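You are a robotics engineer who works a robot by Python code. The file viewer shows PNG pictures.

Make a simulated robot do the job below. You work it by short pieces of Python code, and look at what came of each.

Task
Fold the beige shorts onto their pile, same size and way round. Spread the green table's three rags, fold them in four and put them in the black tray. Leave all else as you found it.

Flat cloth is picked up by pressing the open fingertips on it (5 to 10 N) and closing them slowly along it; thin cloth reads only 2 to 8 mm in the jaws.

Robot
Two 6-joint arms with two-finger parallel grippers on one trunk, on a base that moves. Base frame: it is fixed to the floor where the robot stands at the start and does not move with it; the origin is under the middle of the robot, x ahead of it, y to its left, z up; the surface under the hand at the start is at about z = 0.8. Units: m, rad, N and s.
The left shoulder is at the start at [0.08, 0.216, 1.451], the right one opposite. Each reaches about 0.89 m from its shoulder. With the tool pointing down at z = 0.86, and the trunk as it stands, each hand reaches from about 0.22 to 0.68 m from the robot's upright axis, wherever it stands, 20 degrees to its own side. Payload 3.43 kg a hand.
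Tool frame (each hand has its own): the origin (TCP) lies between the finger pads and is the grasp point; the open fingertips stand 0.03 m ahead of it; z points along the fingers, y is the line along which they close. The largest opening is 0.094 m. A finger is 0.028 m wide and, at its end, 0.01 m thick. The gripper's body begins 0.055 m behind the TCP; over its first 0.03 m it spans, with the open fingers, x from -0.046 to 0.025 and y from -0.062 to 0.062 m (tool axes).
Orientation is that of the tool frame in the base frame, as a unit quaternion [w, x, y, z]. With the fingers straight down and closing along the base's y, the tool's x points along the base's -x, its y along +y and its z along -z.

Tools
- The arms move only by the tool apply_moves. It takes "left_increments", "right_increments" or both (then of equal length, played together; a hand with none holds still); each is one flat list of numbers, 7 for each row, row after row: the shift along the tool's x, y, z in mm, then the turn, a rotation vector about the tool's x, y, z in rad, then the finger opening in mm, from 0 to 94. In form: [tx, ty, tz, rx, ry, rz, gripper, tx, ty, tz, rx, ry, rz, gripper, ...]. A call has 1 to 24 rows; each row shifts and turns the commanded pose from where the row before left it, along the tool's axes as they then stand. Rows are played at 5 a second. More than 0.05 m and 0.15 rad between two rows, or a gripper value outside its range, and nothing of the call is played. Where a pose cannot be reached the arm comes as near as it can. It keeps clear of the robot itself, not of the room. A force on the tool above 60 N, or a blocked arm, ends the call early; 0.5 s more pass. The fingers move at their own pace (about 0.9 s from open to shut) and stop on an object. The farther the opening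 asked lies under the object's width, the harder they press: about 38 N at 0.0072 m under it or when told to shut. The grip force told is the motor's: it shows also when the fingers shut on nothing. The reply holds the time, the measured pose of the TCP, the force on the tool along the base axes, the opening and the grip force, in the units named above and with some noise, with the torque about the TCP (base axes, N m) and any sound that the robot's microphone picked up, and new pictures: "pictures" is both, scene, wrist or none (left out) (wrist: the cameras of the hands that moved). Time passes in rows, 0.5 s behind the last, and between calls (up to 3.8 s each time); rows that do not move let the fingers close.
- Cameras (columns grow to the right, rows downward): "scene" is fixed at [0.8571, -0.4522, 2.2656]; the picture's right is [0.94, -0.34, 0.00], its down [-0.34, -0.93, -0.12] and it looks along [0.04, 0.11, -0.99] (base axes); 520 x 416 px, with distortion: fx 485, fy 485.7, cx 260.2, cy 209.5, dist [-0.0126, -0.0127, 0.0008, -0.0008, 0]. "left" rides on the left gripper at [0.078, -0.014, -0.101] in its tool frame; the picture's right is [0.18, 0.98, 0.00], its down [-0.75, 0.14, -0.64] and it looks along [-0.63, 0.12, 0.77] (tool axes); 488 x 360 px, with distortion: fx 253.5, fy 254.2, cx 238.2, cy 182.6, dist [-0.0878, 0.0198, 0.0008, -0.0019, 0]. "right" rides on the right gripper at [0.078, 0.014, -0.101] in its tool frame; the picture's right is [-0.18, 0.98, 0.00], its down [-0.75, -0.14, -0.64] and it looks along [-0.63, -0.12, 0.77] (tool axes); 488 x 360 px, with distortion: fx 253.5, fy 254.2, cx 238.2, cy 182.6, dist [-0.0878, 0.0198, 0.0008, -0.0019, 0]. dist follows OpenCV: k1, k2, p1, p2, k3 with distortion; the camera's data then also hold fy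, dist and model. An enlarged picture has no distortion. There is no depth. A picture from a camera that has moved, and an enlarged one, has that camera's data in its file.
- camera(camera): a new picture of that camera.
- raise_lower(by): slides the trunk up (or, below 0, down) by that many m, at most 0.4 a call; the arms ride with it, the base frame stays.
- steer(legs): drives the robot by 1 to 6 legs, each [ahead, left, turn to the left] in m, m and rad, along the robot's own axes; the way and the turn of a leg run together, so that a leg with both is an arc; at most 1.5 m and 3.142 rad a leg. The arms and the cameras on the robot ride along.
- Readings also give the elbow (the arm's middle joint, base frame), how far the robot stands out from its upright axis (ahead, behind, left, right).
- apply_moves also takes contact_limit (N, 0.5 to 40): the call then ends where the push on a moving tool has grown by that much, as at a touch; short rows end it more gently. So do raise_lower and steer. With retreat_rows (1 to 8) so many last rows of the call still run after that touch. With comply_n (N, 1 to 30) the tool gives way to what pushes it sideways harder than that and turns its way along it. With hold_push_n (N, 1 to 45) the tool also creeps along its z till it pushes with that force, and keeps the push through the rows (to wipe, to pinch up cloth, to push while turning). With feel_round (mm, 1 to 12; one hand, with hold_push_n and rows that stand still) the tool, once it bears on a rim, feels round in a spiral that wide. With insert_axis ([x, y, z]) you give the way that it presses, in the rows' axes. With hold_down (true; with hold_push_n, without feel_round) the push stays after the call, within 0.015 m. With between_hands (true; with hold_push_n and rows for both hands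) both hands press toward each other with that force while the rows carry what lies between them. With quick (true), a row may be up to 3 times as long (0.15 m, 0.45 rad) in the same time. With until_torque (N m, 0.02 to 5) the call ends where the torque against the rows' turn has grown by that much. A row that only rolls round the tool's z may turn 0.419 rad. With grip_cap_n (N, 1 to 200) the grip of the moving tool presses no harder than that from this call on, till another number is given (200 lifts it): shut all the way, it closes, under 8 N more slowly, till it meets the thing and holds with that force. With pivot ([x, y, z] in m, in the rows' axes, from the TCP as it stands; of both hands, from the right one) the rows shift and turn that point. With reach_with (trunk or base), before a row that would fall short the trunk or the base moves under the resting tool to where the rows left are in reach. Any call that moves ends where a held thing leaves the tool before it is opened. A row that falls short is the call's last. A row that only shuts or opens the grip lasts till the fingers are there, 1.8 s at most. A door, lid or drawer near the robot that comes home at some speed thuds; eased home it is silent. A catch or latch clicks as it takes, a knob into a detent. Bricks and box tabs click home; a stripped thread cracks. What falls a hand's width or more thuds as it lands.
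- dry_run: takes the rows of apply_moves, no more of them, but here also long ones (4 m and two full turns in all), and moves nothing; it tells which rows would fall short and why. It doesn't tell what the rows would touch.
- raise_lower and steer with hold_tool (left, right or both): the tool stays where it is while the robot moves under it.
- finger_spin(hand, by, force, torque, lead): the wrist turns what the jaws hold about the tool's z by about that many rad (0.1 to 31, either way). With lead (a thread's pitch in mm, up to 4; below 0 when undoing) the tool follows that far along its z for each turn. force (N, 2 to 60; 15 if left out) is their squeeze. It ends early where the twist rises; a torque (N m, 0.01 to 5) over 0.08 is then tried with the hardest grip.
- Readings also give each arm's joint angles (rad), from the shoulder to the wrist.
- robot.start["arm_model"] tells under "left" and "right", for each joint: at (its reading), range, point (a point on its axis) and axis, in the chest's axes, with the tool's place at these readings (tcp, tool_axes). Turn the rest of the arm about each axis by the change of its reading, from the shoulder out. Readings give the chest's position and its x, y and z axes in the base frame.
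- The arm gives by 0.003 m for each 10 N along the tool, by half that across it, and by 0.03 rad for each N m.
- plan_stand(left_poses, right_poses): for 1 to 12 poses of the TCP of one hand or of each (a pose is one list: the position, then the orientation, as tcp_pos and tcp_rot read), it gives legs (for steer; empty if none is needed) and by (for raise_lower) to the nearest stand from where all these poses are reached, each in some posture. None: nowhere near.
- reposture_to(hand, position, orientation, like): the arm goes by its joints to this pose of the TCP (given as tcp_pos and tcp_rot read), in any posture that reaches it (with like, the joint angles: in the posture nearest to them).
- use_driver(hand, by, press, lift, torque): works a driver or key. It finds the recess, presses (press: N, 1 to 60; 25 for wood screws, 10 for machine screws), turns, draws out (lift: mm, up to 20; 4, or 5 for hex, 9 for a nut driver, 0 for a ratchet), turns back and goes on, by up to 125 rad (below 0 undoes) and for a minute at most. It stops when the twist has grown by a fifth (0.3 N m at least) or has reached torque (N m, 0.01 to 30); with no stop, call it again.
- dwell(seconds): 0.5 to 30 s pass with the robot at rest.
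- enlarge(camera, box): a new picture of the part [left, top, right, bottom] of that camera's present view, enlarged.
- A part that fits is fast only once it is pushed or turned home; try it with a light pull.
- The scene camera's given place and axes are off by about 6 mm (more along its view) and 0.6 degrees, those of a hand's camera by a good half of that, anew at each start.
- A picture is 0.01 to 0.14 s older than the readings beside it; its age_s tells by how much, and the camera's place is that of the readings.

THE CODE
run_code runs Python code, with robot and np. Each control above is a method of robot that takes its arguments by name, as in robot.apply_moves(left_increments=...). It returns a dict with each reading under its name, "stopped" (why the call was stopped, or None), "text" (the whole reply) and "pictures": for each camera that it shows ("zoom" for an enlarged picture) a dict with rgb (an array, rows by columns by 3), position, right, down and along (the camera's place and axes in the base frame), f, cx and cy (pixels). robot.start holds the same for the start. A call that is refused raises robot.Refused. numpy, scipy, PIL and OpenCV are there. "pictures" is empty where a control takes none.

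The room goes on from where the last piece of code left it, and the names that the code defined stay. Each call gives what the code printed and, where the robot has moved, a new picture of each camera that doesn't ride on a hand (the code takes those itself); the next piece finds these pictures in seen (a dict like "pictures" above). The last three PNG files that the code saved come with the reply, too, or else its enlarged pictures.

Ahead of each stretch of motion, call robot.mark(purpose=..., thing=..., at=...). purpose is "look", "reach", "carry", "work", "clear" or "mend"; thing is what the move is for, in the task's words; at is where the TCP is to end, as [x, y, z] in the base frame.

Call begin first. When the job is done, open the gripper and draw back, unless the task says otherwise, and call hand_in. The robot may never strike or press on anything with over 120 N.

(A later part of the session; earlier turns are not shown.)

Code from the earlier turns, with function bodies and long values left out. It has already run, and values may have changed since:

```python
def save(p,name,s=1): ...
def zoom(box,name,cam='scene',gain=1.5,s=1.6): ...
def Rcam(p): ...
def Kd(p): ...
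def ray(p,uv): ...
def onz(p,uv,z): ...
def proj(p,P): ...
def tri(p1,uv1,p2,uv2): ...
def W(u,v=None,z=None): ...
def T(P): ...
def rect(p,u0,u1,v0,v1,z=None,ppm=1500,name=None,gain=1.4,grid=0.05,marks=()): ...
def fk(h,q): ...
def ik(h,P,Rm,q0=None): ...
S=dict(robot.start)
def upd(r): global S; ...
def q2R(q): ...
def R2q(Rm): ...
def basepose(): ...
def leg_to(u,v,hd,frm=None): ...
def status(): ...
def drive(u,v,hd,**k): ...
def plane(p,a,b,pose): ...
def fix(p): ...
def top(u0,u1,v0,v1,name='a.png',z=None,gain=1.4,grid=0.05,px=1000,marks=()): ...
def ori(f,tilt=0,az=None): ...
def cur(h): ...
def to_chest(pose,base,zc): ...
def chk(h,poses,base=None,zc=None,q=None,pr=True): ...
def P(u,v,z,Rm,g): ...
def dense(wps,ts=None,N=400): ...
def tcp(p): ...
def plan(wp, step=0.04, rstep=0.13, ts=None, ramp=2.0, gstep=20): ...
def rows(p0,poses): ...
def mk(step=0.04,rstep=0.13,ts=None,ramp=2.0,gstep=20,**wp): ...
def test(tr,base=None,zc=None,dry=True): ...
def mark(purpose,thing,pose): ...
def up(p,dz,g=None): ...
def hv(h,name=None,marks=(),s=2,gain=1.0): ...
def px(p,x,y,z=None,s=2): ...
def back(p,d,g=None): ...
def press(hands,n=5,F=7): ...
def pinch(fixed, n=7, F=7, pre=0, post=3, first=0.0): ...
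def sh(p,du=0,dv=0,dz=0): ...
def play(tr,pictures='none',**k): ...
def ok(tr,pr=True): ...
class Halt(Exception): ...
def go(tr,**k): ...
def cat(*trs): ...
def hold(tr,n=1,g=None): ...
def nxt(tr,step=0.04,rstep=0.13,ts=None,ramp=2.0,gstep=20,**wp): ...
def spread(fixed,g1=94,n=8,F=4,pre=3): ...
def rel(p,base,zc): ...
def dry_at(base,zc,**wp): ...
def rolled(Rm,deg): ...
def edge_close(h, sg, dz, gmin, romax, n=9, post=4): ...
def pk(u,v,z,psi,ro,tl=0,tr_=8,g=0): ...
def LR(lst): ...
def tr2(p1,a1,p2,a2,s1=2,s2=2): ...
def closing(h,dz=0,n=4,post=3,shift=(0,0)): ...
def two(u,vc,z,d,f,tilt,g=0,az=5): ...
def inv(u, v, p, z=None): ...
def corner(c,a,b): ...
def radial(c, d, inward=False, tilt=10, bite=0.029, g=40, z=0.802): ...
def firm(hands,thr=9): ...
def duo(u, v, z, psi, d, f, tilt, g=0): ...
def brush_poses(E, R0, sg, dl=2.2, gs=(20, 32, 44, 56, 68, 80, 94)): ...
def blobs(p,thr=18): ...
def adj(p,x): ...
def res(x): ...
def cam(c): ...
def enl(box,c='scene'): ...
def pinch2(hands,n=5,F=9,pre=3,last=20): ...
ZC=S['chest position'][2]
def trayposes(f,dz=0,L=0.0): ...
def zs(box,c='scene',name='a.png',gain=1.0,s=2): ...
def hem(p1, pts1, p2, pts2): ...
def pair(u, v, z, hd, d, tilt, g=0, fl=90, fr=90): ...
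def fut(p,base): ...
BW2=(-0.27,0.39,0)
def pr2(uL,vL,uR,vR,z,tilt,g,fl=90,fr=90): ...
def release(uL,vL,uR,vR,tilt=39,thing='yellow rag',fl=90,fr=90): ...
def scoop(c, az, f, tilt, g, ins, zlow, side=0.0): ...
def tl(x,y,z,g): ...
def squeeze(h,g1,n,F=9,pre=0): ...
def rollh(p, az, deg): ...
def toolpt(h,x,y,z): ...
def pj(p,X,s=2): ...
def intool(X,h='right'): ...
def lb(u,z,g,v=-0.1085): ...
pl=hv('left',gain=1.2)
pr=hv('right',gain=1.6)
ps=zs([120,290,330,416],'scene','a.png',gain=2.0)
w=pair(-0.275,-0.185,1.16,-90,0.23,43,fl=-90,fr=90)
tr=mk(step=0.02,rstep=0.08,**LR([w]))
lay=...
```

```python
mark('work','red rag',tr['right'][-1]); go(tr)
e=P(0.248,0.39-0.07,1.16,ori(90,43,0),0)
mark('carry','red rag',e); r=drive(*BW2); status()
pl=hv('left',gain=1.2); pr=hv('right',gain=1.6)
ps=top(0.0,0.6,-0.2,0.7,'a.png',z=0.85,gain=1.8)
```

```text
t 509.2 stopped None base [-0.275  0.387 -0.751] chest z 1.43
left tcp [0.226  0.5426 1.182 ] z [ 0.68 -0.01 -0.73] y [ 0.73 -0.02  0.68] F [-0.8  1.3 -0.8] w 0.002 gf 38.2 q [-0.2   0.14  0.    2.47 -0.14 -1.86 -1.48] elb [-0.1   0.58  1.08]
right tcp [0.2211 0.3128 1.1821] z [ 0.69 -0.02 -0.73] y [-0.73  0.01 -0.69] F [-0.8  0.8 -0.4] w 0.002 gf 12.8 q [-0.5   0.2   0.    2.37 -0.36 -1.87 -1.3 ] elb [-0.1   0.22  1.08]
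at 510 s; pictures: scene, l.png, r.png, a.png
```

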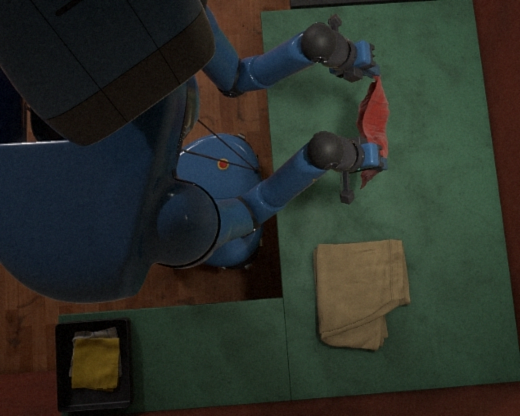

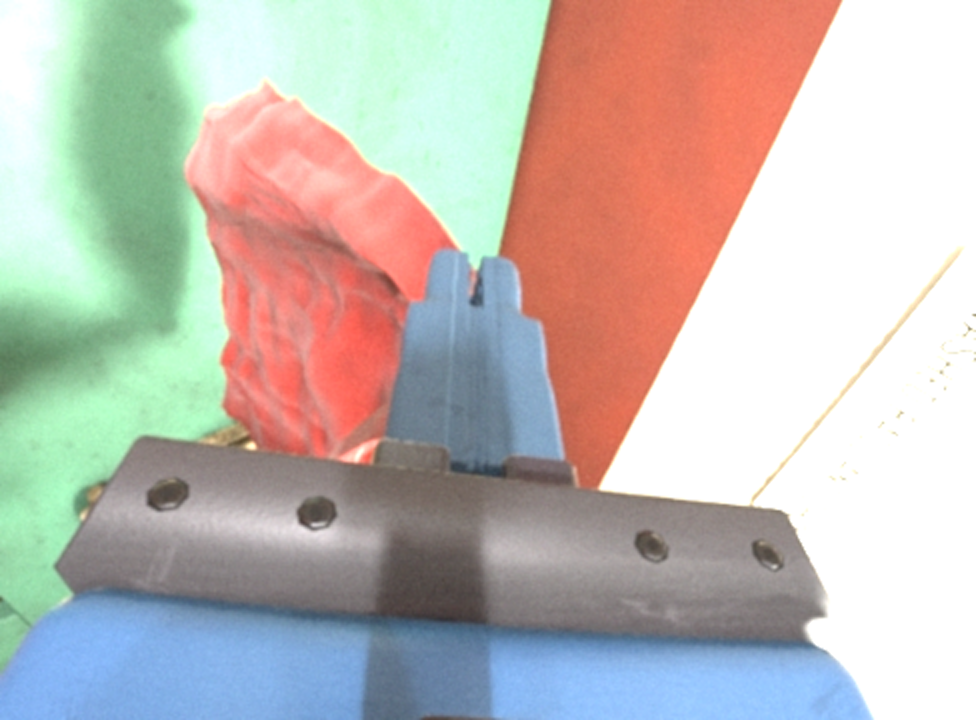

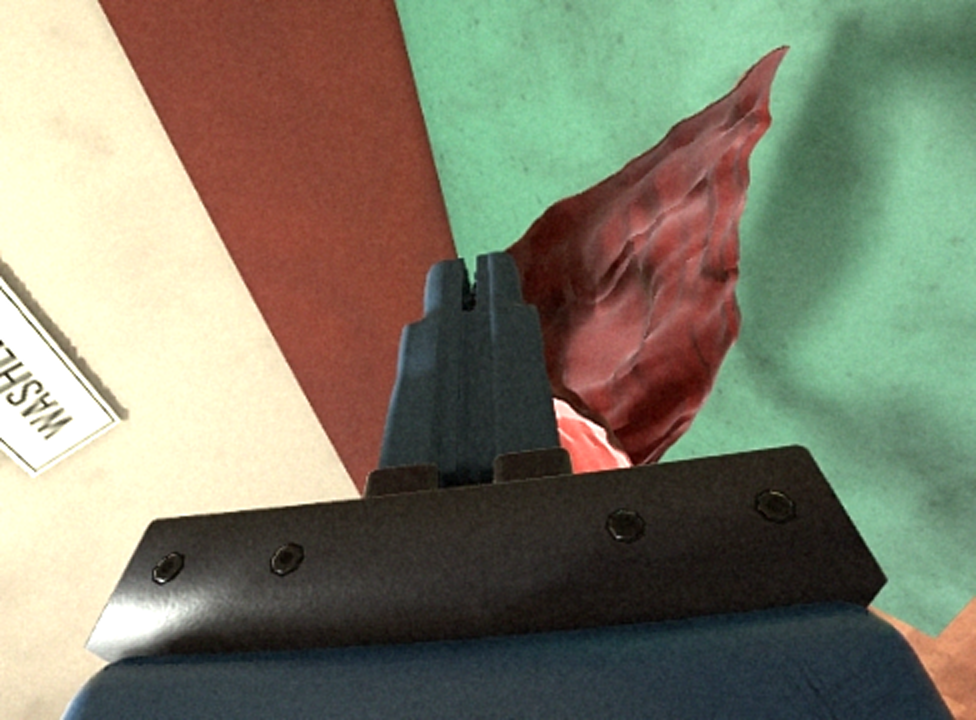

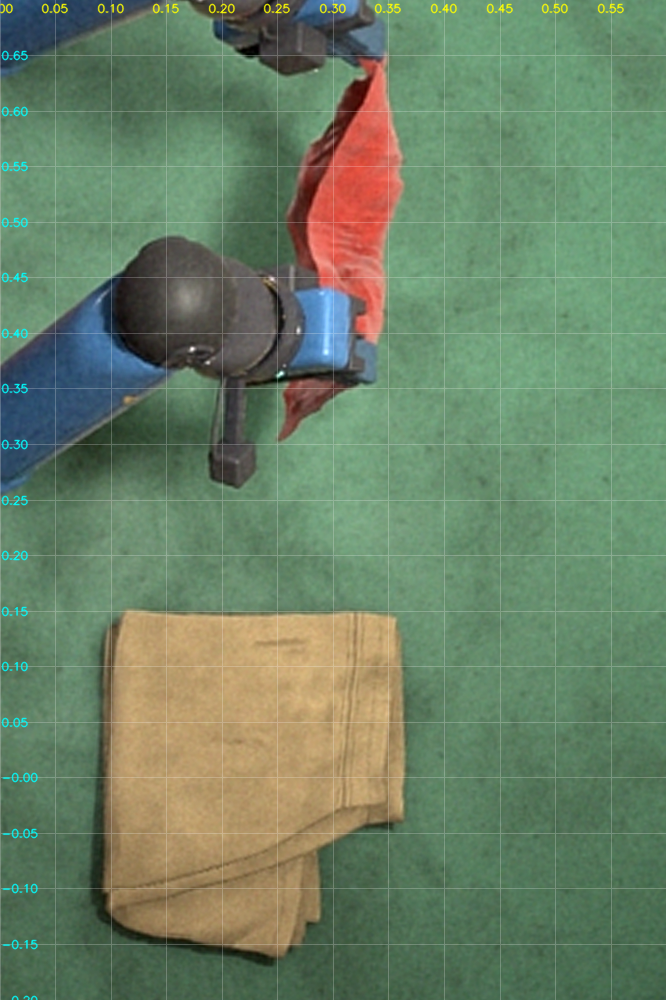

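```python
zl=zs([70,20,250,230],'left','l.png',gain=0.95,s=2)
zr=zs([240,10,410,240],'right','r.png',gain=2.2,s=2)
ps2=zs([335,60,420,200],'scene','a.png',gain=1.8)
print(tr2(pr,(788,46),ps2,(100,100)))
```

```text
(array([-0.1015,  0.0911,  2.2244]), np.float64(0.085))
at 511 s; pictures: l.png, r.png, a.png
```

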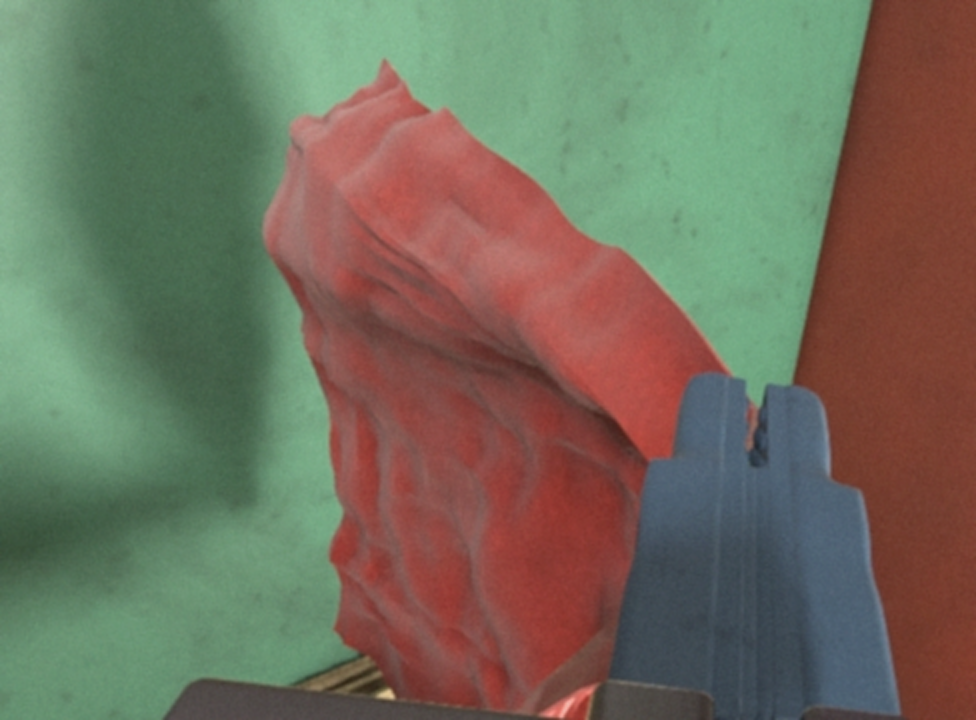

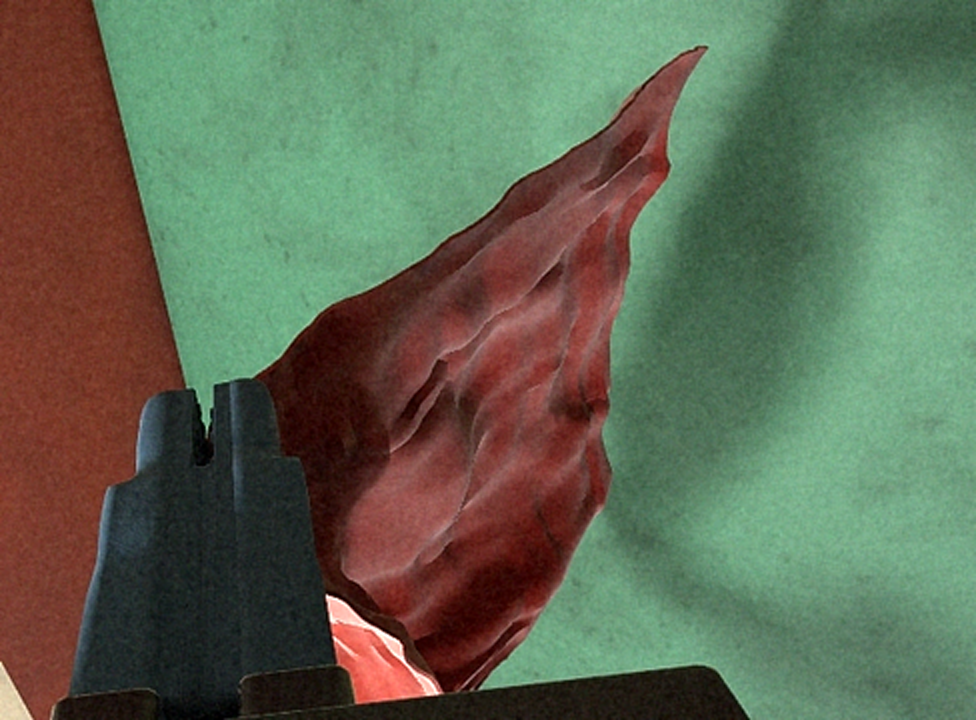

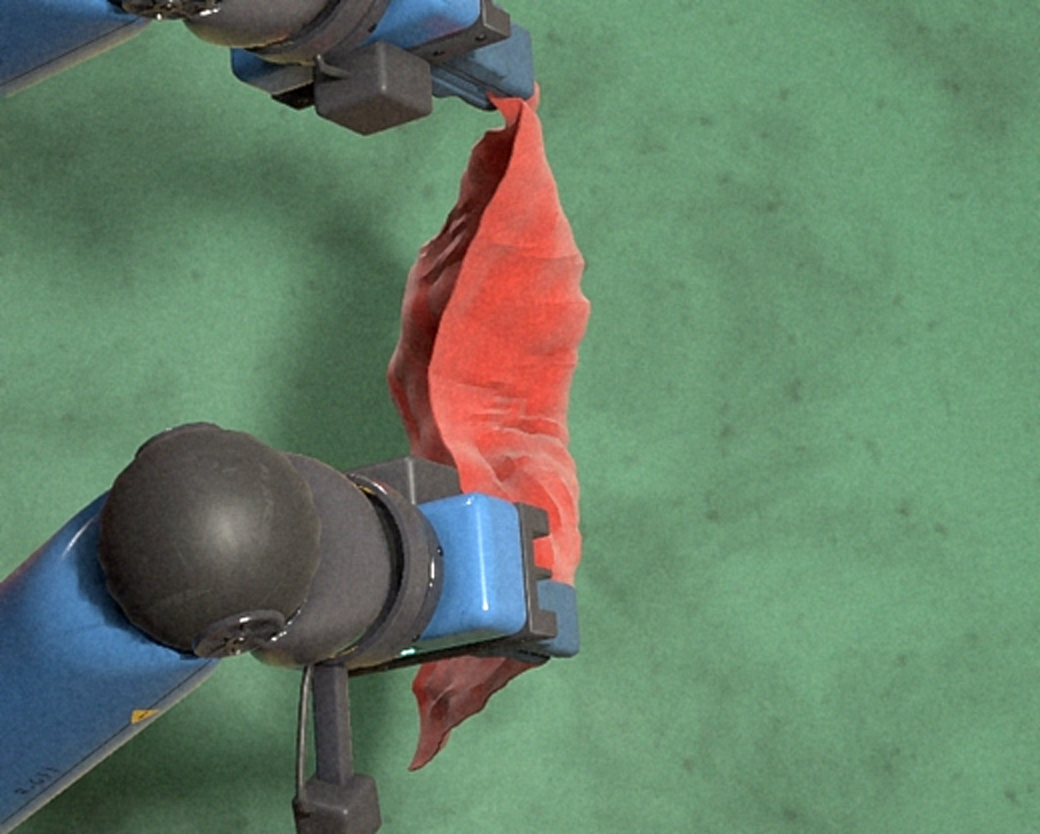

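```python
print('R',tr2(zr,(706,47),ps2,(412,768)))
print('L',tr2(zl,(385,60),ps2,(492,96)),tr2(zl,(385,60),ps2,(537,85)))
print(cur('left')[0],cur('right')[0])
for z in (1.10,1.12,1.14,1.16): print(z,[px(ps2,*q,z)[:2].tolist() for q in [(522,100),(495,170),(460,255),(430,370),(455,470)]])
for z in (1.08,1.10,1.12,1.14): print(z,[px(zr,*q,z)[:2].tolist() for q in [(330,595),(400,640),(440,690)]])
```

```text
R (array([0.2346, 0.2912, 0.9202]), np.float64(0.0047))
L (array([0.2637, 0.5773, 1.0178]), np.float64(0.0274)) (array([0.2742, 0.5781, 1.018 ]), np.float64(0.0471))
[0.24651153 0.54236628 1.16008138] [0.24176329 0.31219823 1.16032167]
1.1 [[0.267, 0.5478], [0.2525, 0.5182], [0.2341, 0.4825], [0.2166, 0.4342], [0.2228, 0.391]]
1.12 [[0.2612, 0.5401], [0.2469, 0.511], [0.2289, 0.476], [0.2117, 0.4285], [0.2177, 0.386]]
1.14 [[0.2553, 0.5325], [0.2414, 0.5039], [0.2236, 0.4695], [0.2067, 0.4228], [0.2127, 0.3811]]
1.16 [[0.2495, 0.5249], [0.2358, 0.4968], [0.2183, 0.463], [0.2018, 0.4171], [0.2076, 0.3761]]
1.08 [[0.2885, 0.4359], [0.2572, 0.4433], [0.2408, 0.4609]]
1.1 [[0.2706, 0.4107], [0.2431, 0.4172], [0.2288, 0.4326]]
1.12 [[0.2527, 0.3855], [0.2291, 0.3911], [0.2168, 0.4043]]
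1.14 [[0.2347, 0.3603], [0.2151, 0.365], [0.2049, 0.3759]]
at 511 s; pictures: none, as the robot has not moved
```

```python
w=[pair(0.35,0.423,1.13,0,0.248,36,fl=-90),pair(0.42,0.42,1.08,0,0.256,30,fl=-90)]
tr=mk(step=0.03,rstep=0.1,**LR(w))
mark('carry','red rag',tr['right'][-1]); go(tr); status()
pl=hv('left',gain=1.0); pr=hv('right',gain=1.6)
ps2=zs([380,60,500,220],'scene','a.png',gain=1.8)
```

```text
t 513.2 stopped None base [-0.275  0.387 -0.751] chest z 1.43
left tcp [0.4053 0.548  1.1054] z [ 0.51 -0.   -0.86] y [0.86 0.   0.51] F [-0.7  1.3 -1.3] w 0.002 gf 38.5 q [-0.1   0.52  0.    1.66 -0.05 -1.65 -1.48] elb [0.02 0.58 1.13]
right tcp [0.4051 0.2927 1.106 ] z [ 0.5   0.   -0.87] y [-0.87 -0.   -0.5 ] F [-0.8 -0.3  0. ] w 0.002 gf 12.9 q [-0.25  0.56  0.    1.58 -0.12 -1.63 -1.37] elb [0.02 0.22 1.14]
at 514 s; pictures: scene, l.png, r.png, a.png
```

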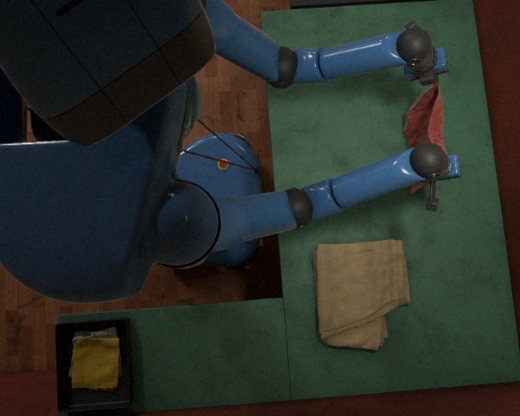

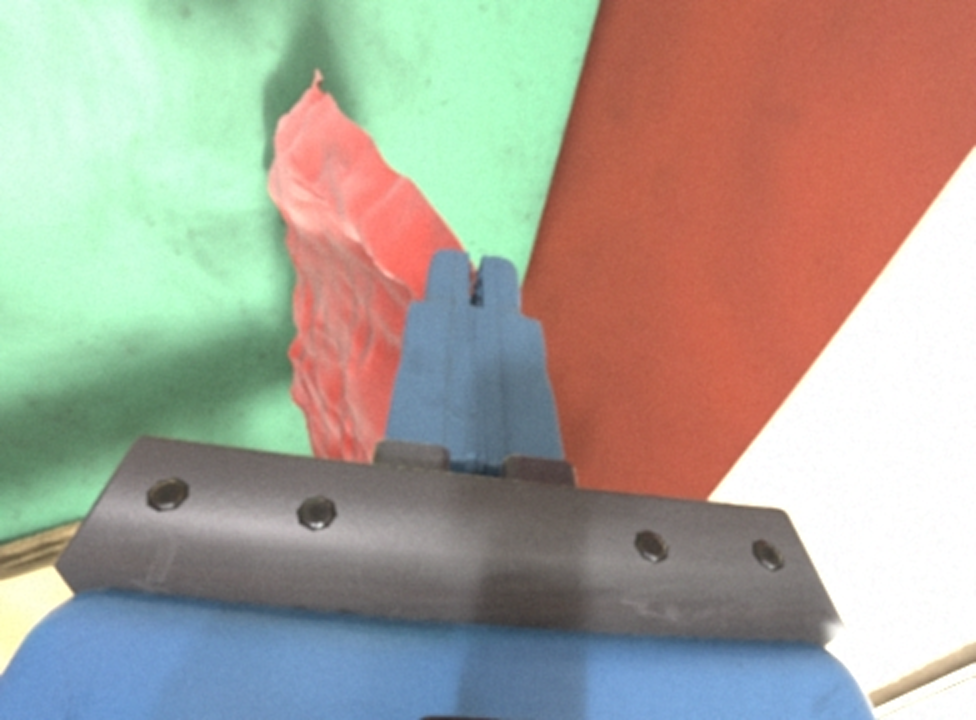

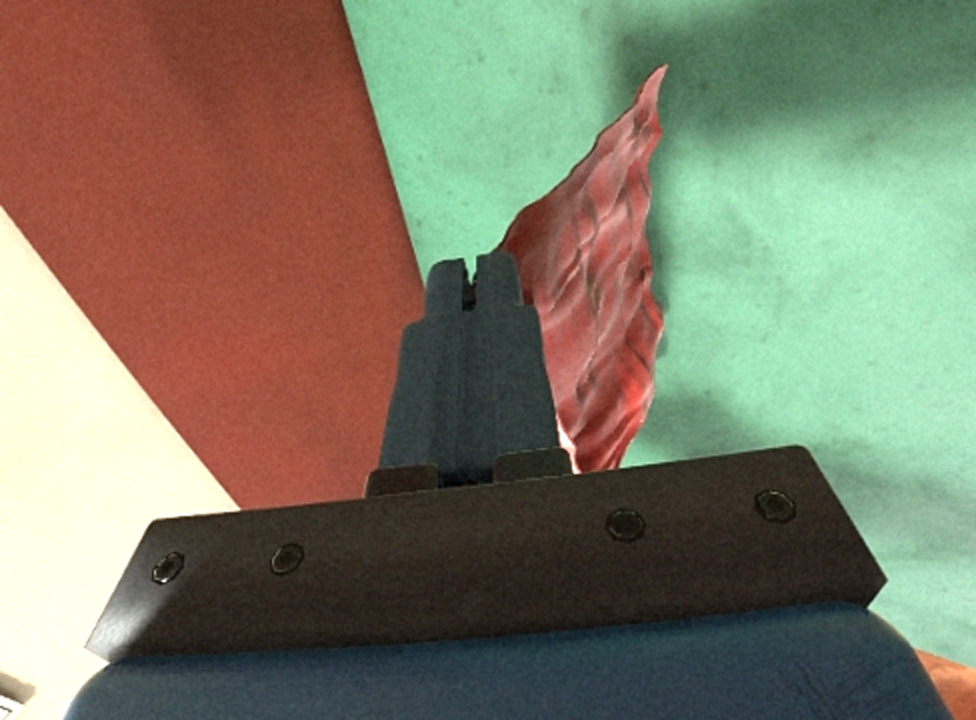

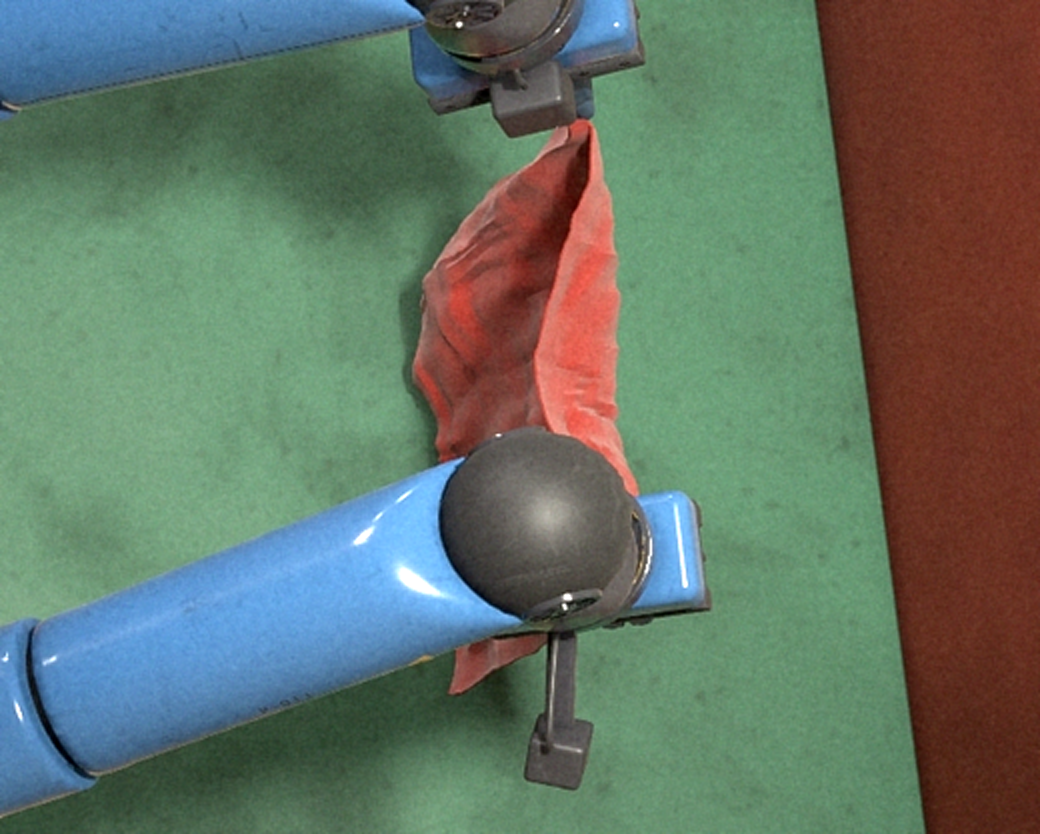

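```python
k=dict(fl=-90)
w=[pair(0.385,0.42,1.055,0,0.260,31,**k),pair(0.335,0.42,1.012,0,0.263,32,**k),pair(0.27,0.42,0.947,0,0.265,34,**k),pair(0.20,0.42,0.876,0,0.266,36,**k),pair(0.135,0.42,0.815,0,0.266,38,**k)]
tr=mk(step=0.028,rstep=0.1,**LR(w)); test(tr)
mark('work','red rag',tr['right'][-1]); go(tr); status()
pl=hv('left',gain=1.0); pr=hv('right',gain=1.3)
ps=top(0.05,0.5,0.2,0.65,'a.png',gain=1.8)
```

```text
left 16 rows; ik err 0.0000 margin 0.37 dq 0.08 elbow z 1.07 bad [] q [-0.25 -0.43  1.85 -0.23 -0.78 -1.2 ]
right 16 rows; ik err 0.0000 margin 0.39 dq 0.08 elbow z 1.07 bad [] q [-0.57 -0.35  1.79 -0.42 -0.9  -0.84]
every row is in reach
t 518.1 stopped None base [-0.275  0.387 -0.751] chest z 1.43
left tcp [0.1145 0.5548 0.8409] z [ 0.61  0.   -0.79] y [ 0.79 -0.01  0.61] F [-0.5  0.3 -1.6] w 0.002 gf 38.0 q [-0.25 -0.45  0.    1.87 -0.22 -0.79 -1.21] elb [-0.31  0.63  1.09]
right tcp [0.1168 0.2874 0.8376] z [ 0.62  0.   -0.79] y [-0.79  0.   -0.62] F [0.  0.9 0.5] w 0.002 gf 12.5 q [-0.57 -0.36  0.    1.79 -0.43 -0.9  -0.83] elb [-0.27  0.12  1.08]
at 518 s; pictures: scene, l.png, r.png, a.png
```

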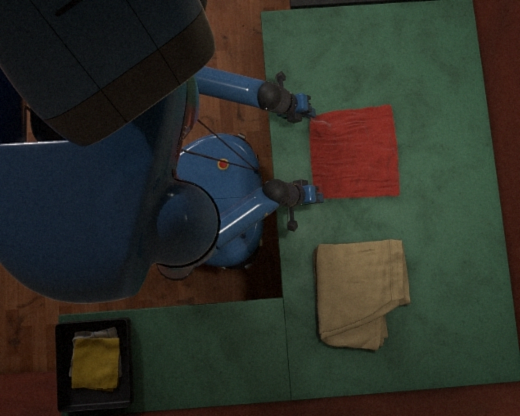

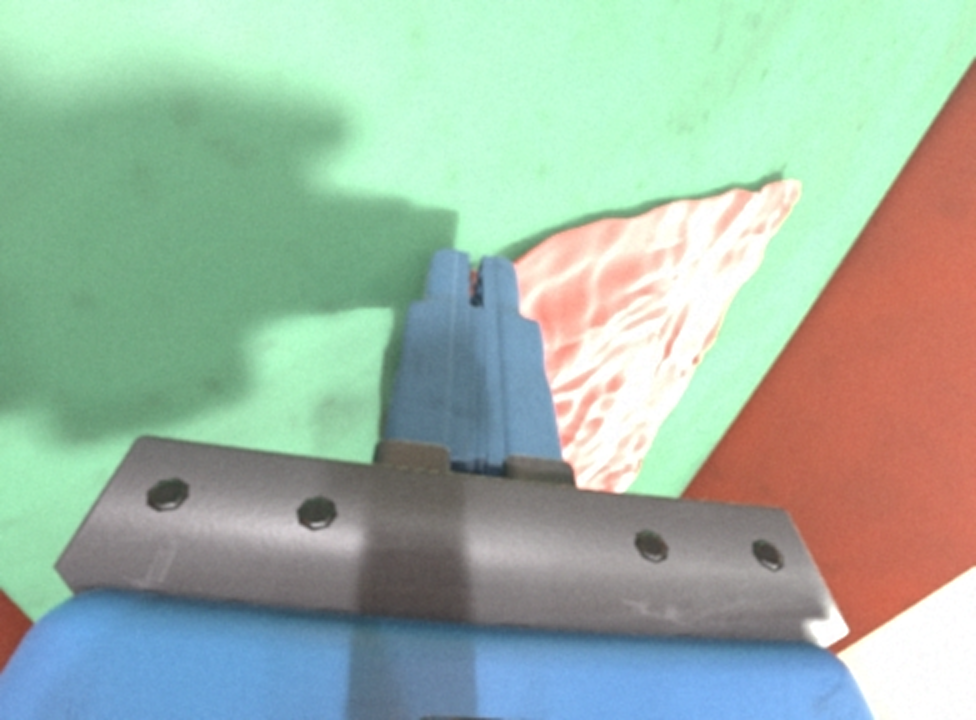

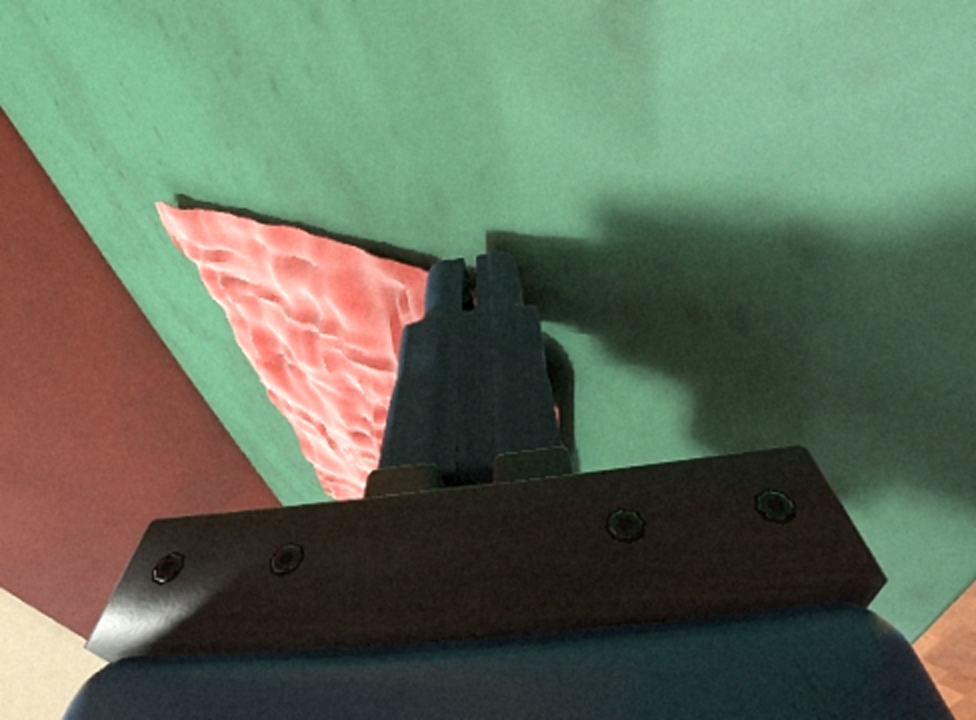

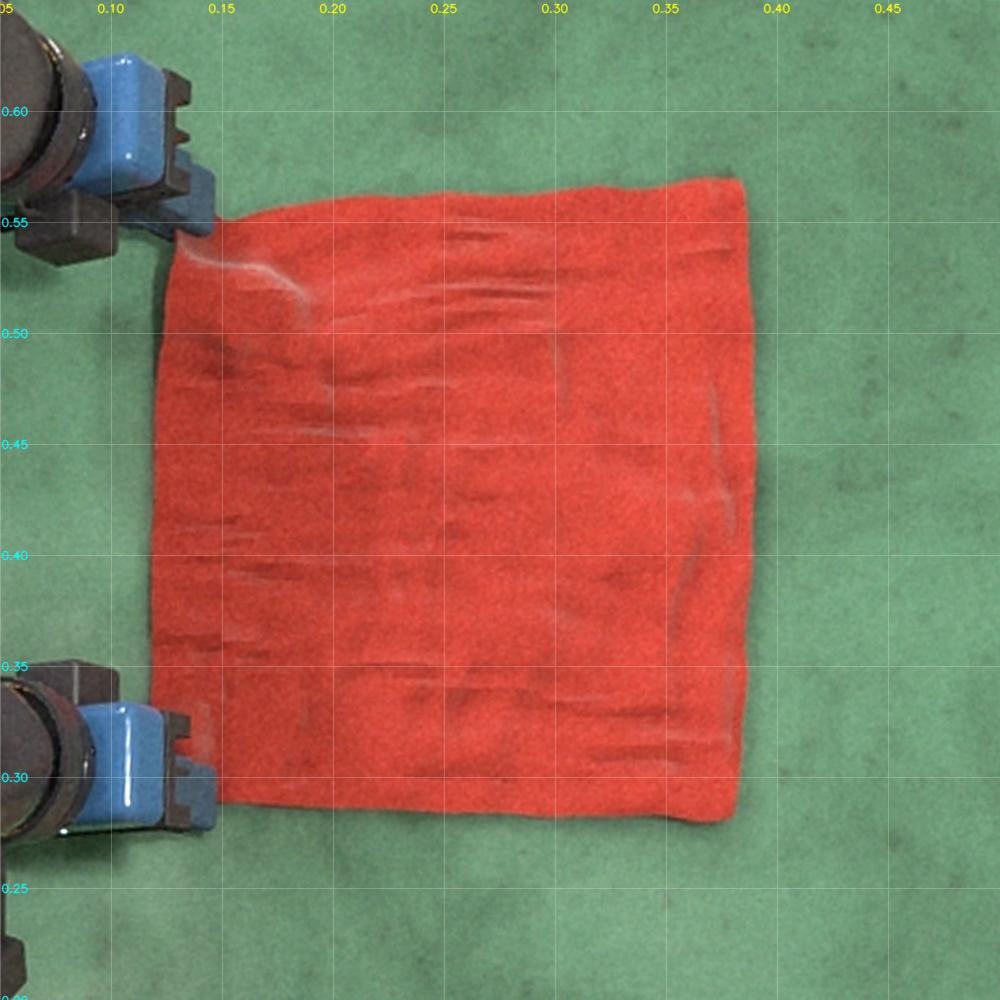

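```python
w=[pr2(0.128,0.560,0.132,0.287,0.8145,39,0,-90,90)]
tr=mk(step=0.01,ramp=1.0,**LR(w)); mark('work','red rag',tr['right'][-1]); go(tr); print(S['left_ft_force'],S['right_ft_force'])
release(0.128,0.560,0.132,0.287,thing='red rag',fl=-90,fr=90); status()
pl=hv('left',gain=0.9); pr=hv('right',gain=1.2)
ps=top(0.05,0.5,0.2,0.65,'a.png',gain=1.8)
```

```text
[-0.6, -0.4, -2.0] [-0.3, 0.2, 0.5]
t 520.6 stopped None base [-0.275  0.387 -0.751] chest z 1.43
left tcp [0.0734 0.5608 0.8718] z [ 0.42 -0.   -0.91] y [0.91 0.   0.42] F [-0.5 -0.5 -2.4] w 0.0258 gf 0.1 q [-0.22 -0.49  0.    2.06 -0.11 -1.15 -1.31] elb [-0.32  0.63  1.09]
right tcp [0.0779 0.2859 0.8725] z [ 0.42  0.   -0.91] y [-0.91 -0.   -0.42] F [-2.2  0.1 -1.2] w 0.0258 gf 0.0 q [-0.56 -0.38  0.    2.   -0.24 -1.24 -0.99] elb [-0.28  0.12  1.08]
at 521 s; pictures: scene, l.png, r.png, a.png
```

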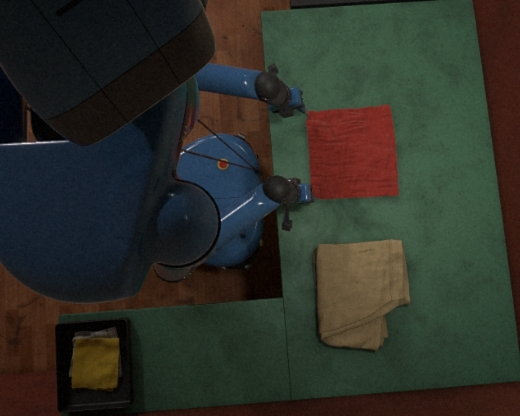

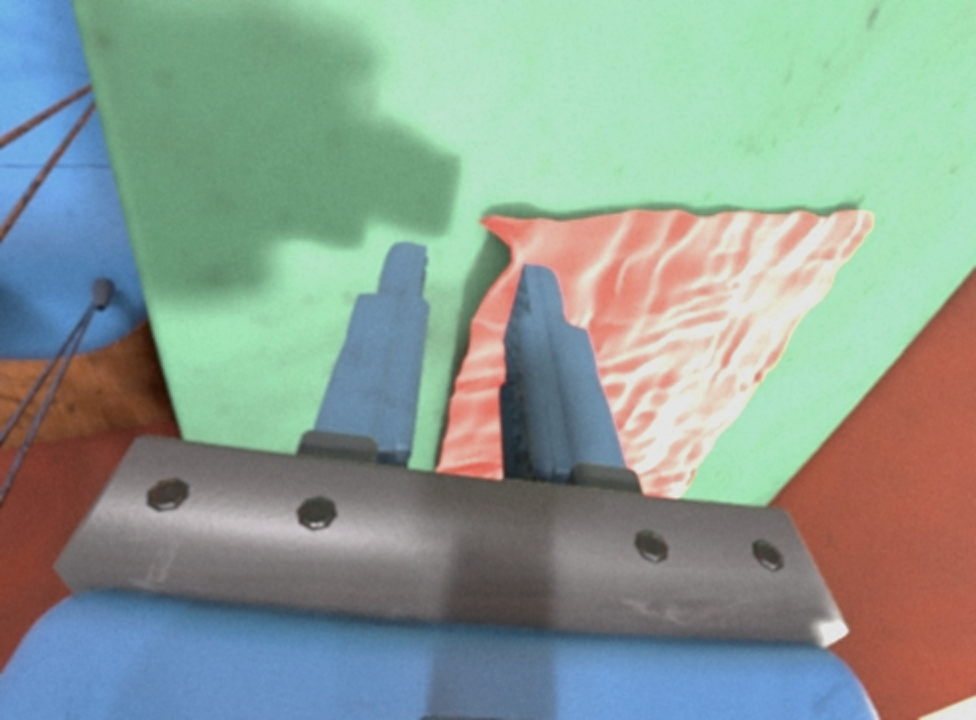

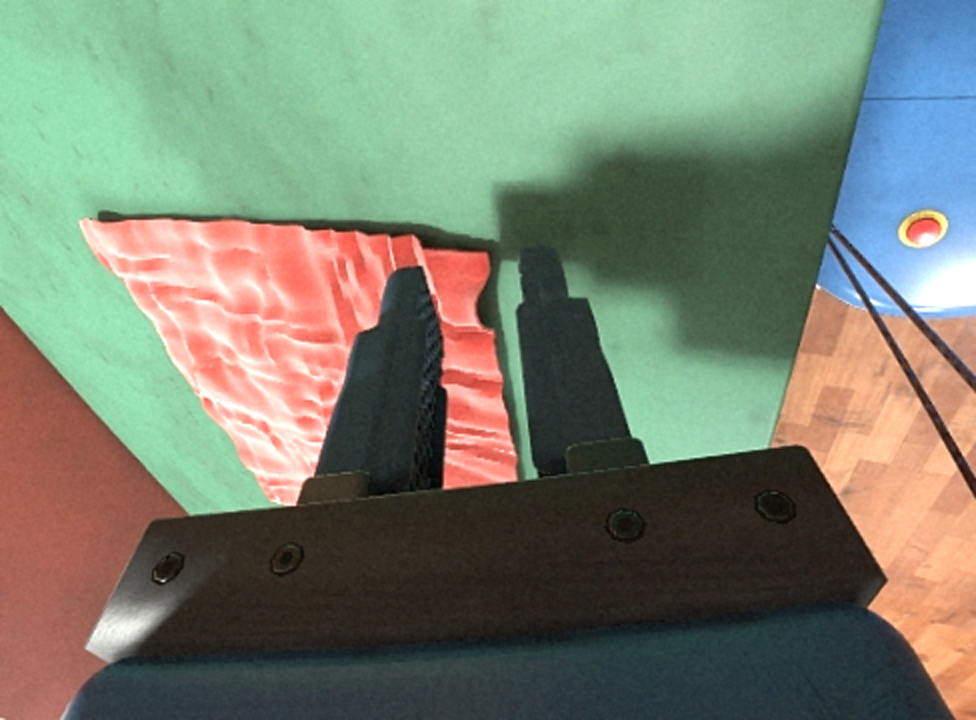

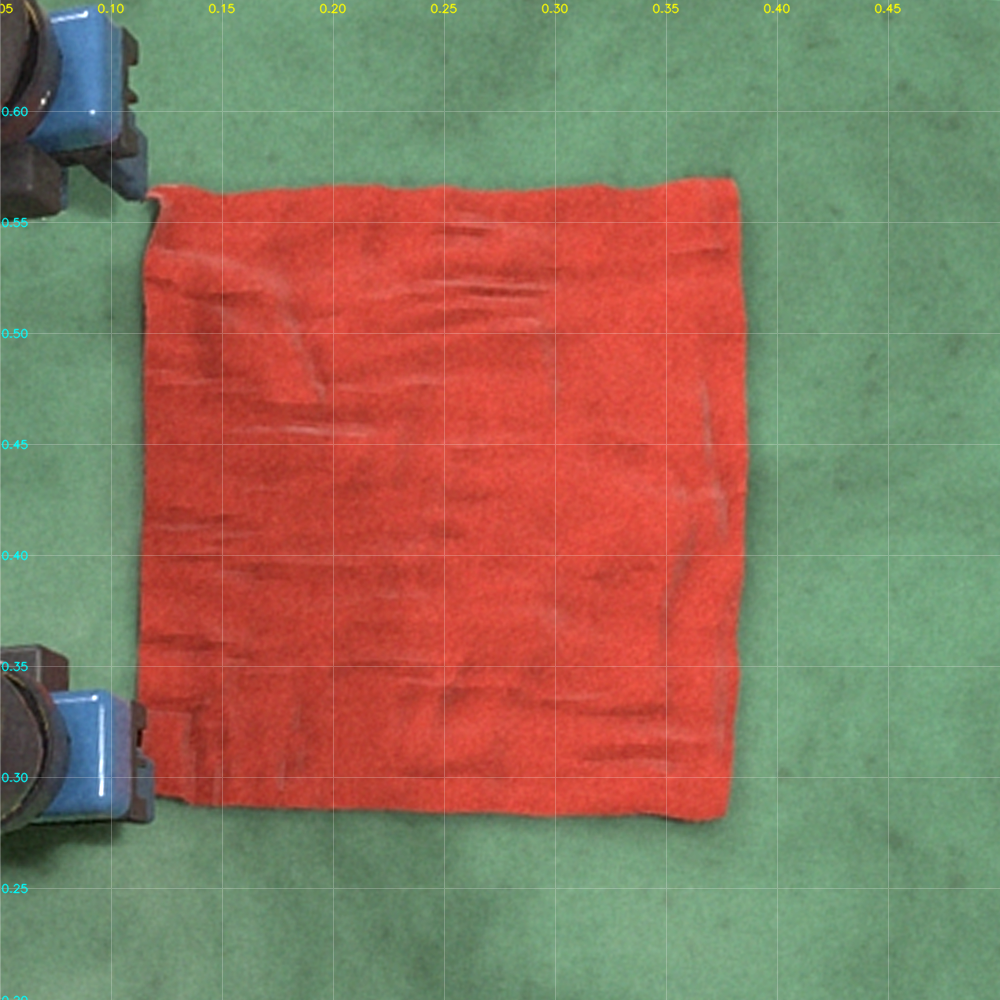

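```python
print('left hem',[px(pl,*q,0.804)[:2].tolist() for q in [(500,218),(560,220),(650,210),(720,213),(800,212),(872,213)]], px(pl,482,222,0.815))
print('right hem',[px(pr,*q,0.804)[:2].tolist() for q in [(488,253),(425,250),(330,231),(240,221),(160,220),(82,220)]])
print('far corners',px(pl,872,213,0.808),px(pr,82,220,0.808))
print('near hem',px(pl,470,325,0.804),px(pl,440,465,0.804),px(pr,495,335,0.804),px(pr,518,475,0.804))
```

```text
left hem [[0.115, 0.5695], [0.1417, 0.5683], [0.1868, 0.5725], [0.2325, 0.5713], [0.297, 0.5724], [0.374, 0.5728]] [0.1016 0.5736 0.815 ]
right hem [[0.1068, 0.2898], [0.1339, 0.2901], [0.1792, 0.2832], [0.2333, 0.2792], [0.2974, 0.2789], [0.3805, 0.279]]
far corners [0.3645 0.5746 0.808 ] [0.3708 0.2769 0.808 ]
near hem [0.1119 0.5223 0.804 ] [0.1116 0.4311 0.804 ] [0.1107 0.3279 0.804 ] [0.1134 0.422  0.804 ]
at 521 s; pictures: none, as the robot has not moved
```

```python
uL,vL,uR,vR=0.2425,0.545,0.2405,0.305
w=[pr2(0.15,0.554,0.15,0.294,0.857,15,38,-90,90),pr2(uL-0.014,vL+0.001,uR-0.014,vR-0.001,0.842,2,52,-90,90),pr2(uL,vL,uR,vR,0.8045,0,52,-90,90)]
tr=mk(step=0.028,rstep=0.1,**LR(w)); test(tr)
print([np.round(p[0],3).tolist() for p in tr['right']])
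mark('reach','red rag',tr['right'][-1]); go(tr); status()
pl=hv('left',gain=0.9); pr=hv('right',gain=1.2)
```

```text
left 9 rows; ik err 0.0000 margin 0.37 dq 0.16 elbow z 1.07 bad [] q [-0.12  0.24  1.29 -0.   -1.54 -1.44]
right 9 rows; ik err 0.0000 margin 0.38 dq 0.16 elbow z 1.07 bad [] q [-0.31  0.31  1.2   0.   -1.51 -1.27]
every row is in reach
[[0.099, 0.287, 0.848], [0.12, 0.29, 0.854], [0.143, 0.293, 0.857], [0.166, 0.296, 0.856], [0.189, 0.299, 0.853], [0.212, 0.302, 0.848], [0.231, 0.304, 0.836], [0.239, 0.305, 0.815], [0.24, 0.305, 0.804]]
t 523.0 stopped None base [-0.275  0.387 -0.751] chest z 1.43
left tcp [0.2421 0.5455 0.8343] z [-0. -0. -1.] y [ 1.  0. -0.] F [-1.   0.2  1.1] w 0.0528 gf 0.1 q [-0.12  0.23  0.    1.31  0.   -1.54 -1.44] elb [-0.07  0.59  1.09]
right tcp [0.2401 0.304  0.8338] z [-0. -0. -1.] y [-1.  0.  0.] F [-0.9  1.2 -0.6] w 0.0508 gf 0.1 q [-0.31  0.29  0.    1.22  0.   -1.52 -1.27] elb [-0.06  0.21  1.09]
at 523 s; pictures: scene, l.png, r.png
```

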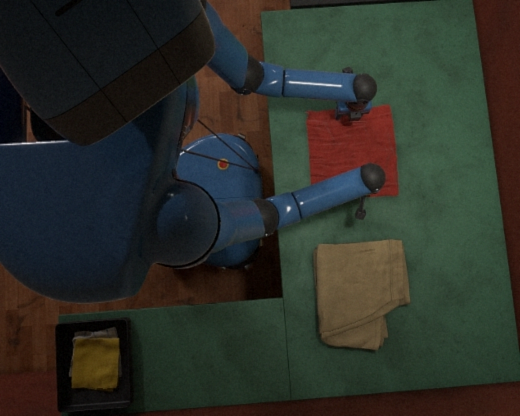

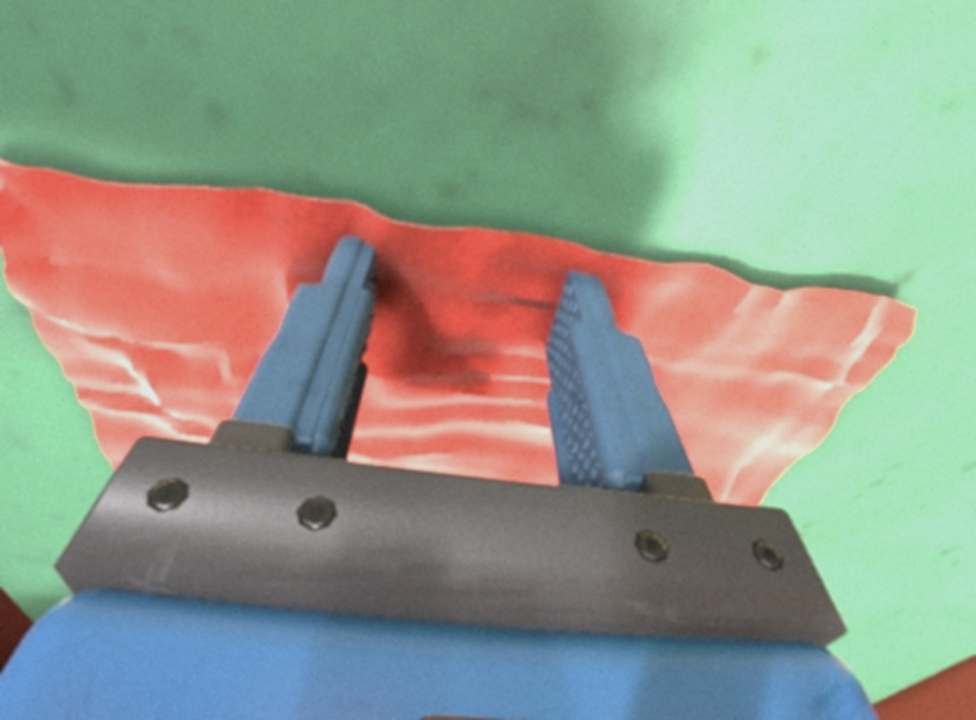

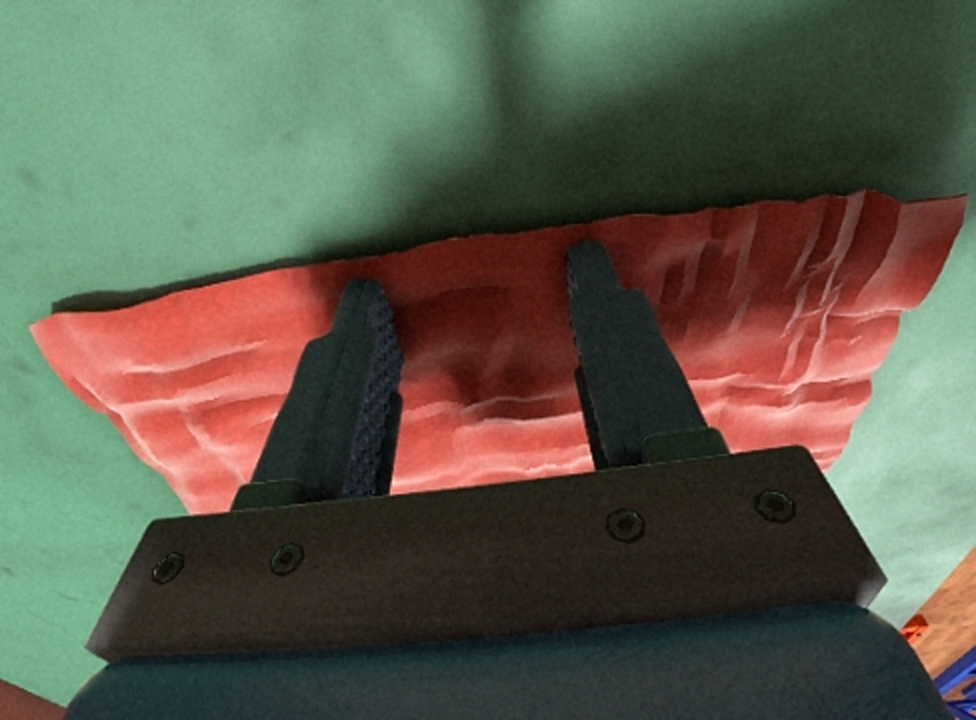

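```python
print(px(pr,965,195,0.804),px(pr,30,324,0.812),px(pl,915,305,0.812),px(pl,0,158,0.806))
mark('work','red rag',cur('right')); pinch2(['left','right'],n=8,F=9,pre=3,last=16); firm(['left','right']); status()
pl=hv('left',gain=0.9); pr=hv('right',gain=1.2)
```

```text
[0.1071 0.2898 0.804 ] [0.3671 0.2762 0.812 ] [0.366  0.5767 0.812 ] [0.12   0.5711 0.806 ]
  >> None {'left': (0.0023, 37.7, [0.2424, 0.5448, 0.8015], [-1.8, 0.7, 9.3]), 'right': (0.0026, 34.6, [0.2405, 0.3046, 0.8016], [-0.5, 0.9, 8.6])} 532.0
t 532.0 stopped None base [-0.275  0.387 -0.751] chest z 1.4301
left tcp [0.2422 0.5448 0.8315] z [ 0.01  0.   -1.  ] y [1.   0.   0.01] F [-1.9  0.2  9.3] w 0.0023 gf 37.7 q [-0.12  0.24  0.    1.29 -0.   -1.52 -1.43] elb [-0.07  0.59  1.09]
right tcp [0.2403 0.3046 0.8316] z [ 0.01  0.   -1.  ] y [-1.    0.   -0.01] F [-0.7  0.7  8.6] w 0.0026 gf 34.6 q [-0.31  0.3   0.    1.21  0.   -1.5  -1.27] elb [-0.06  0.21  1.09]
at 532 s; pictures: scene, l.png, r.png
```

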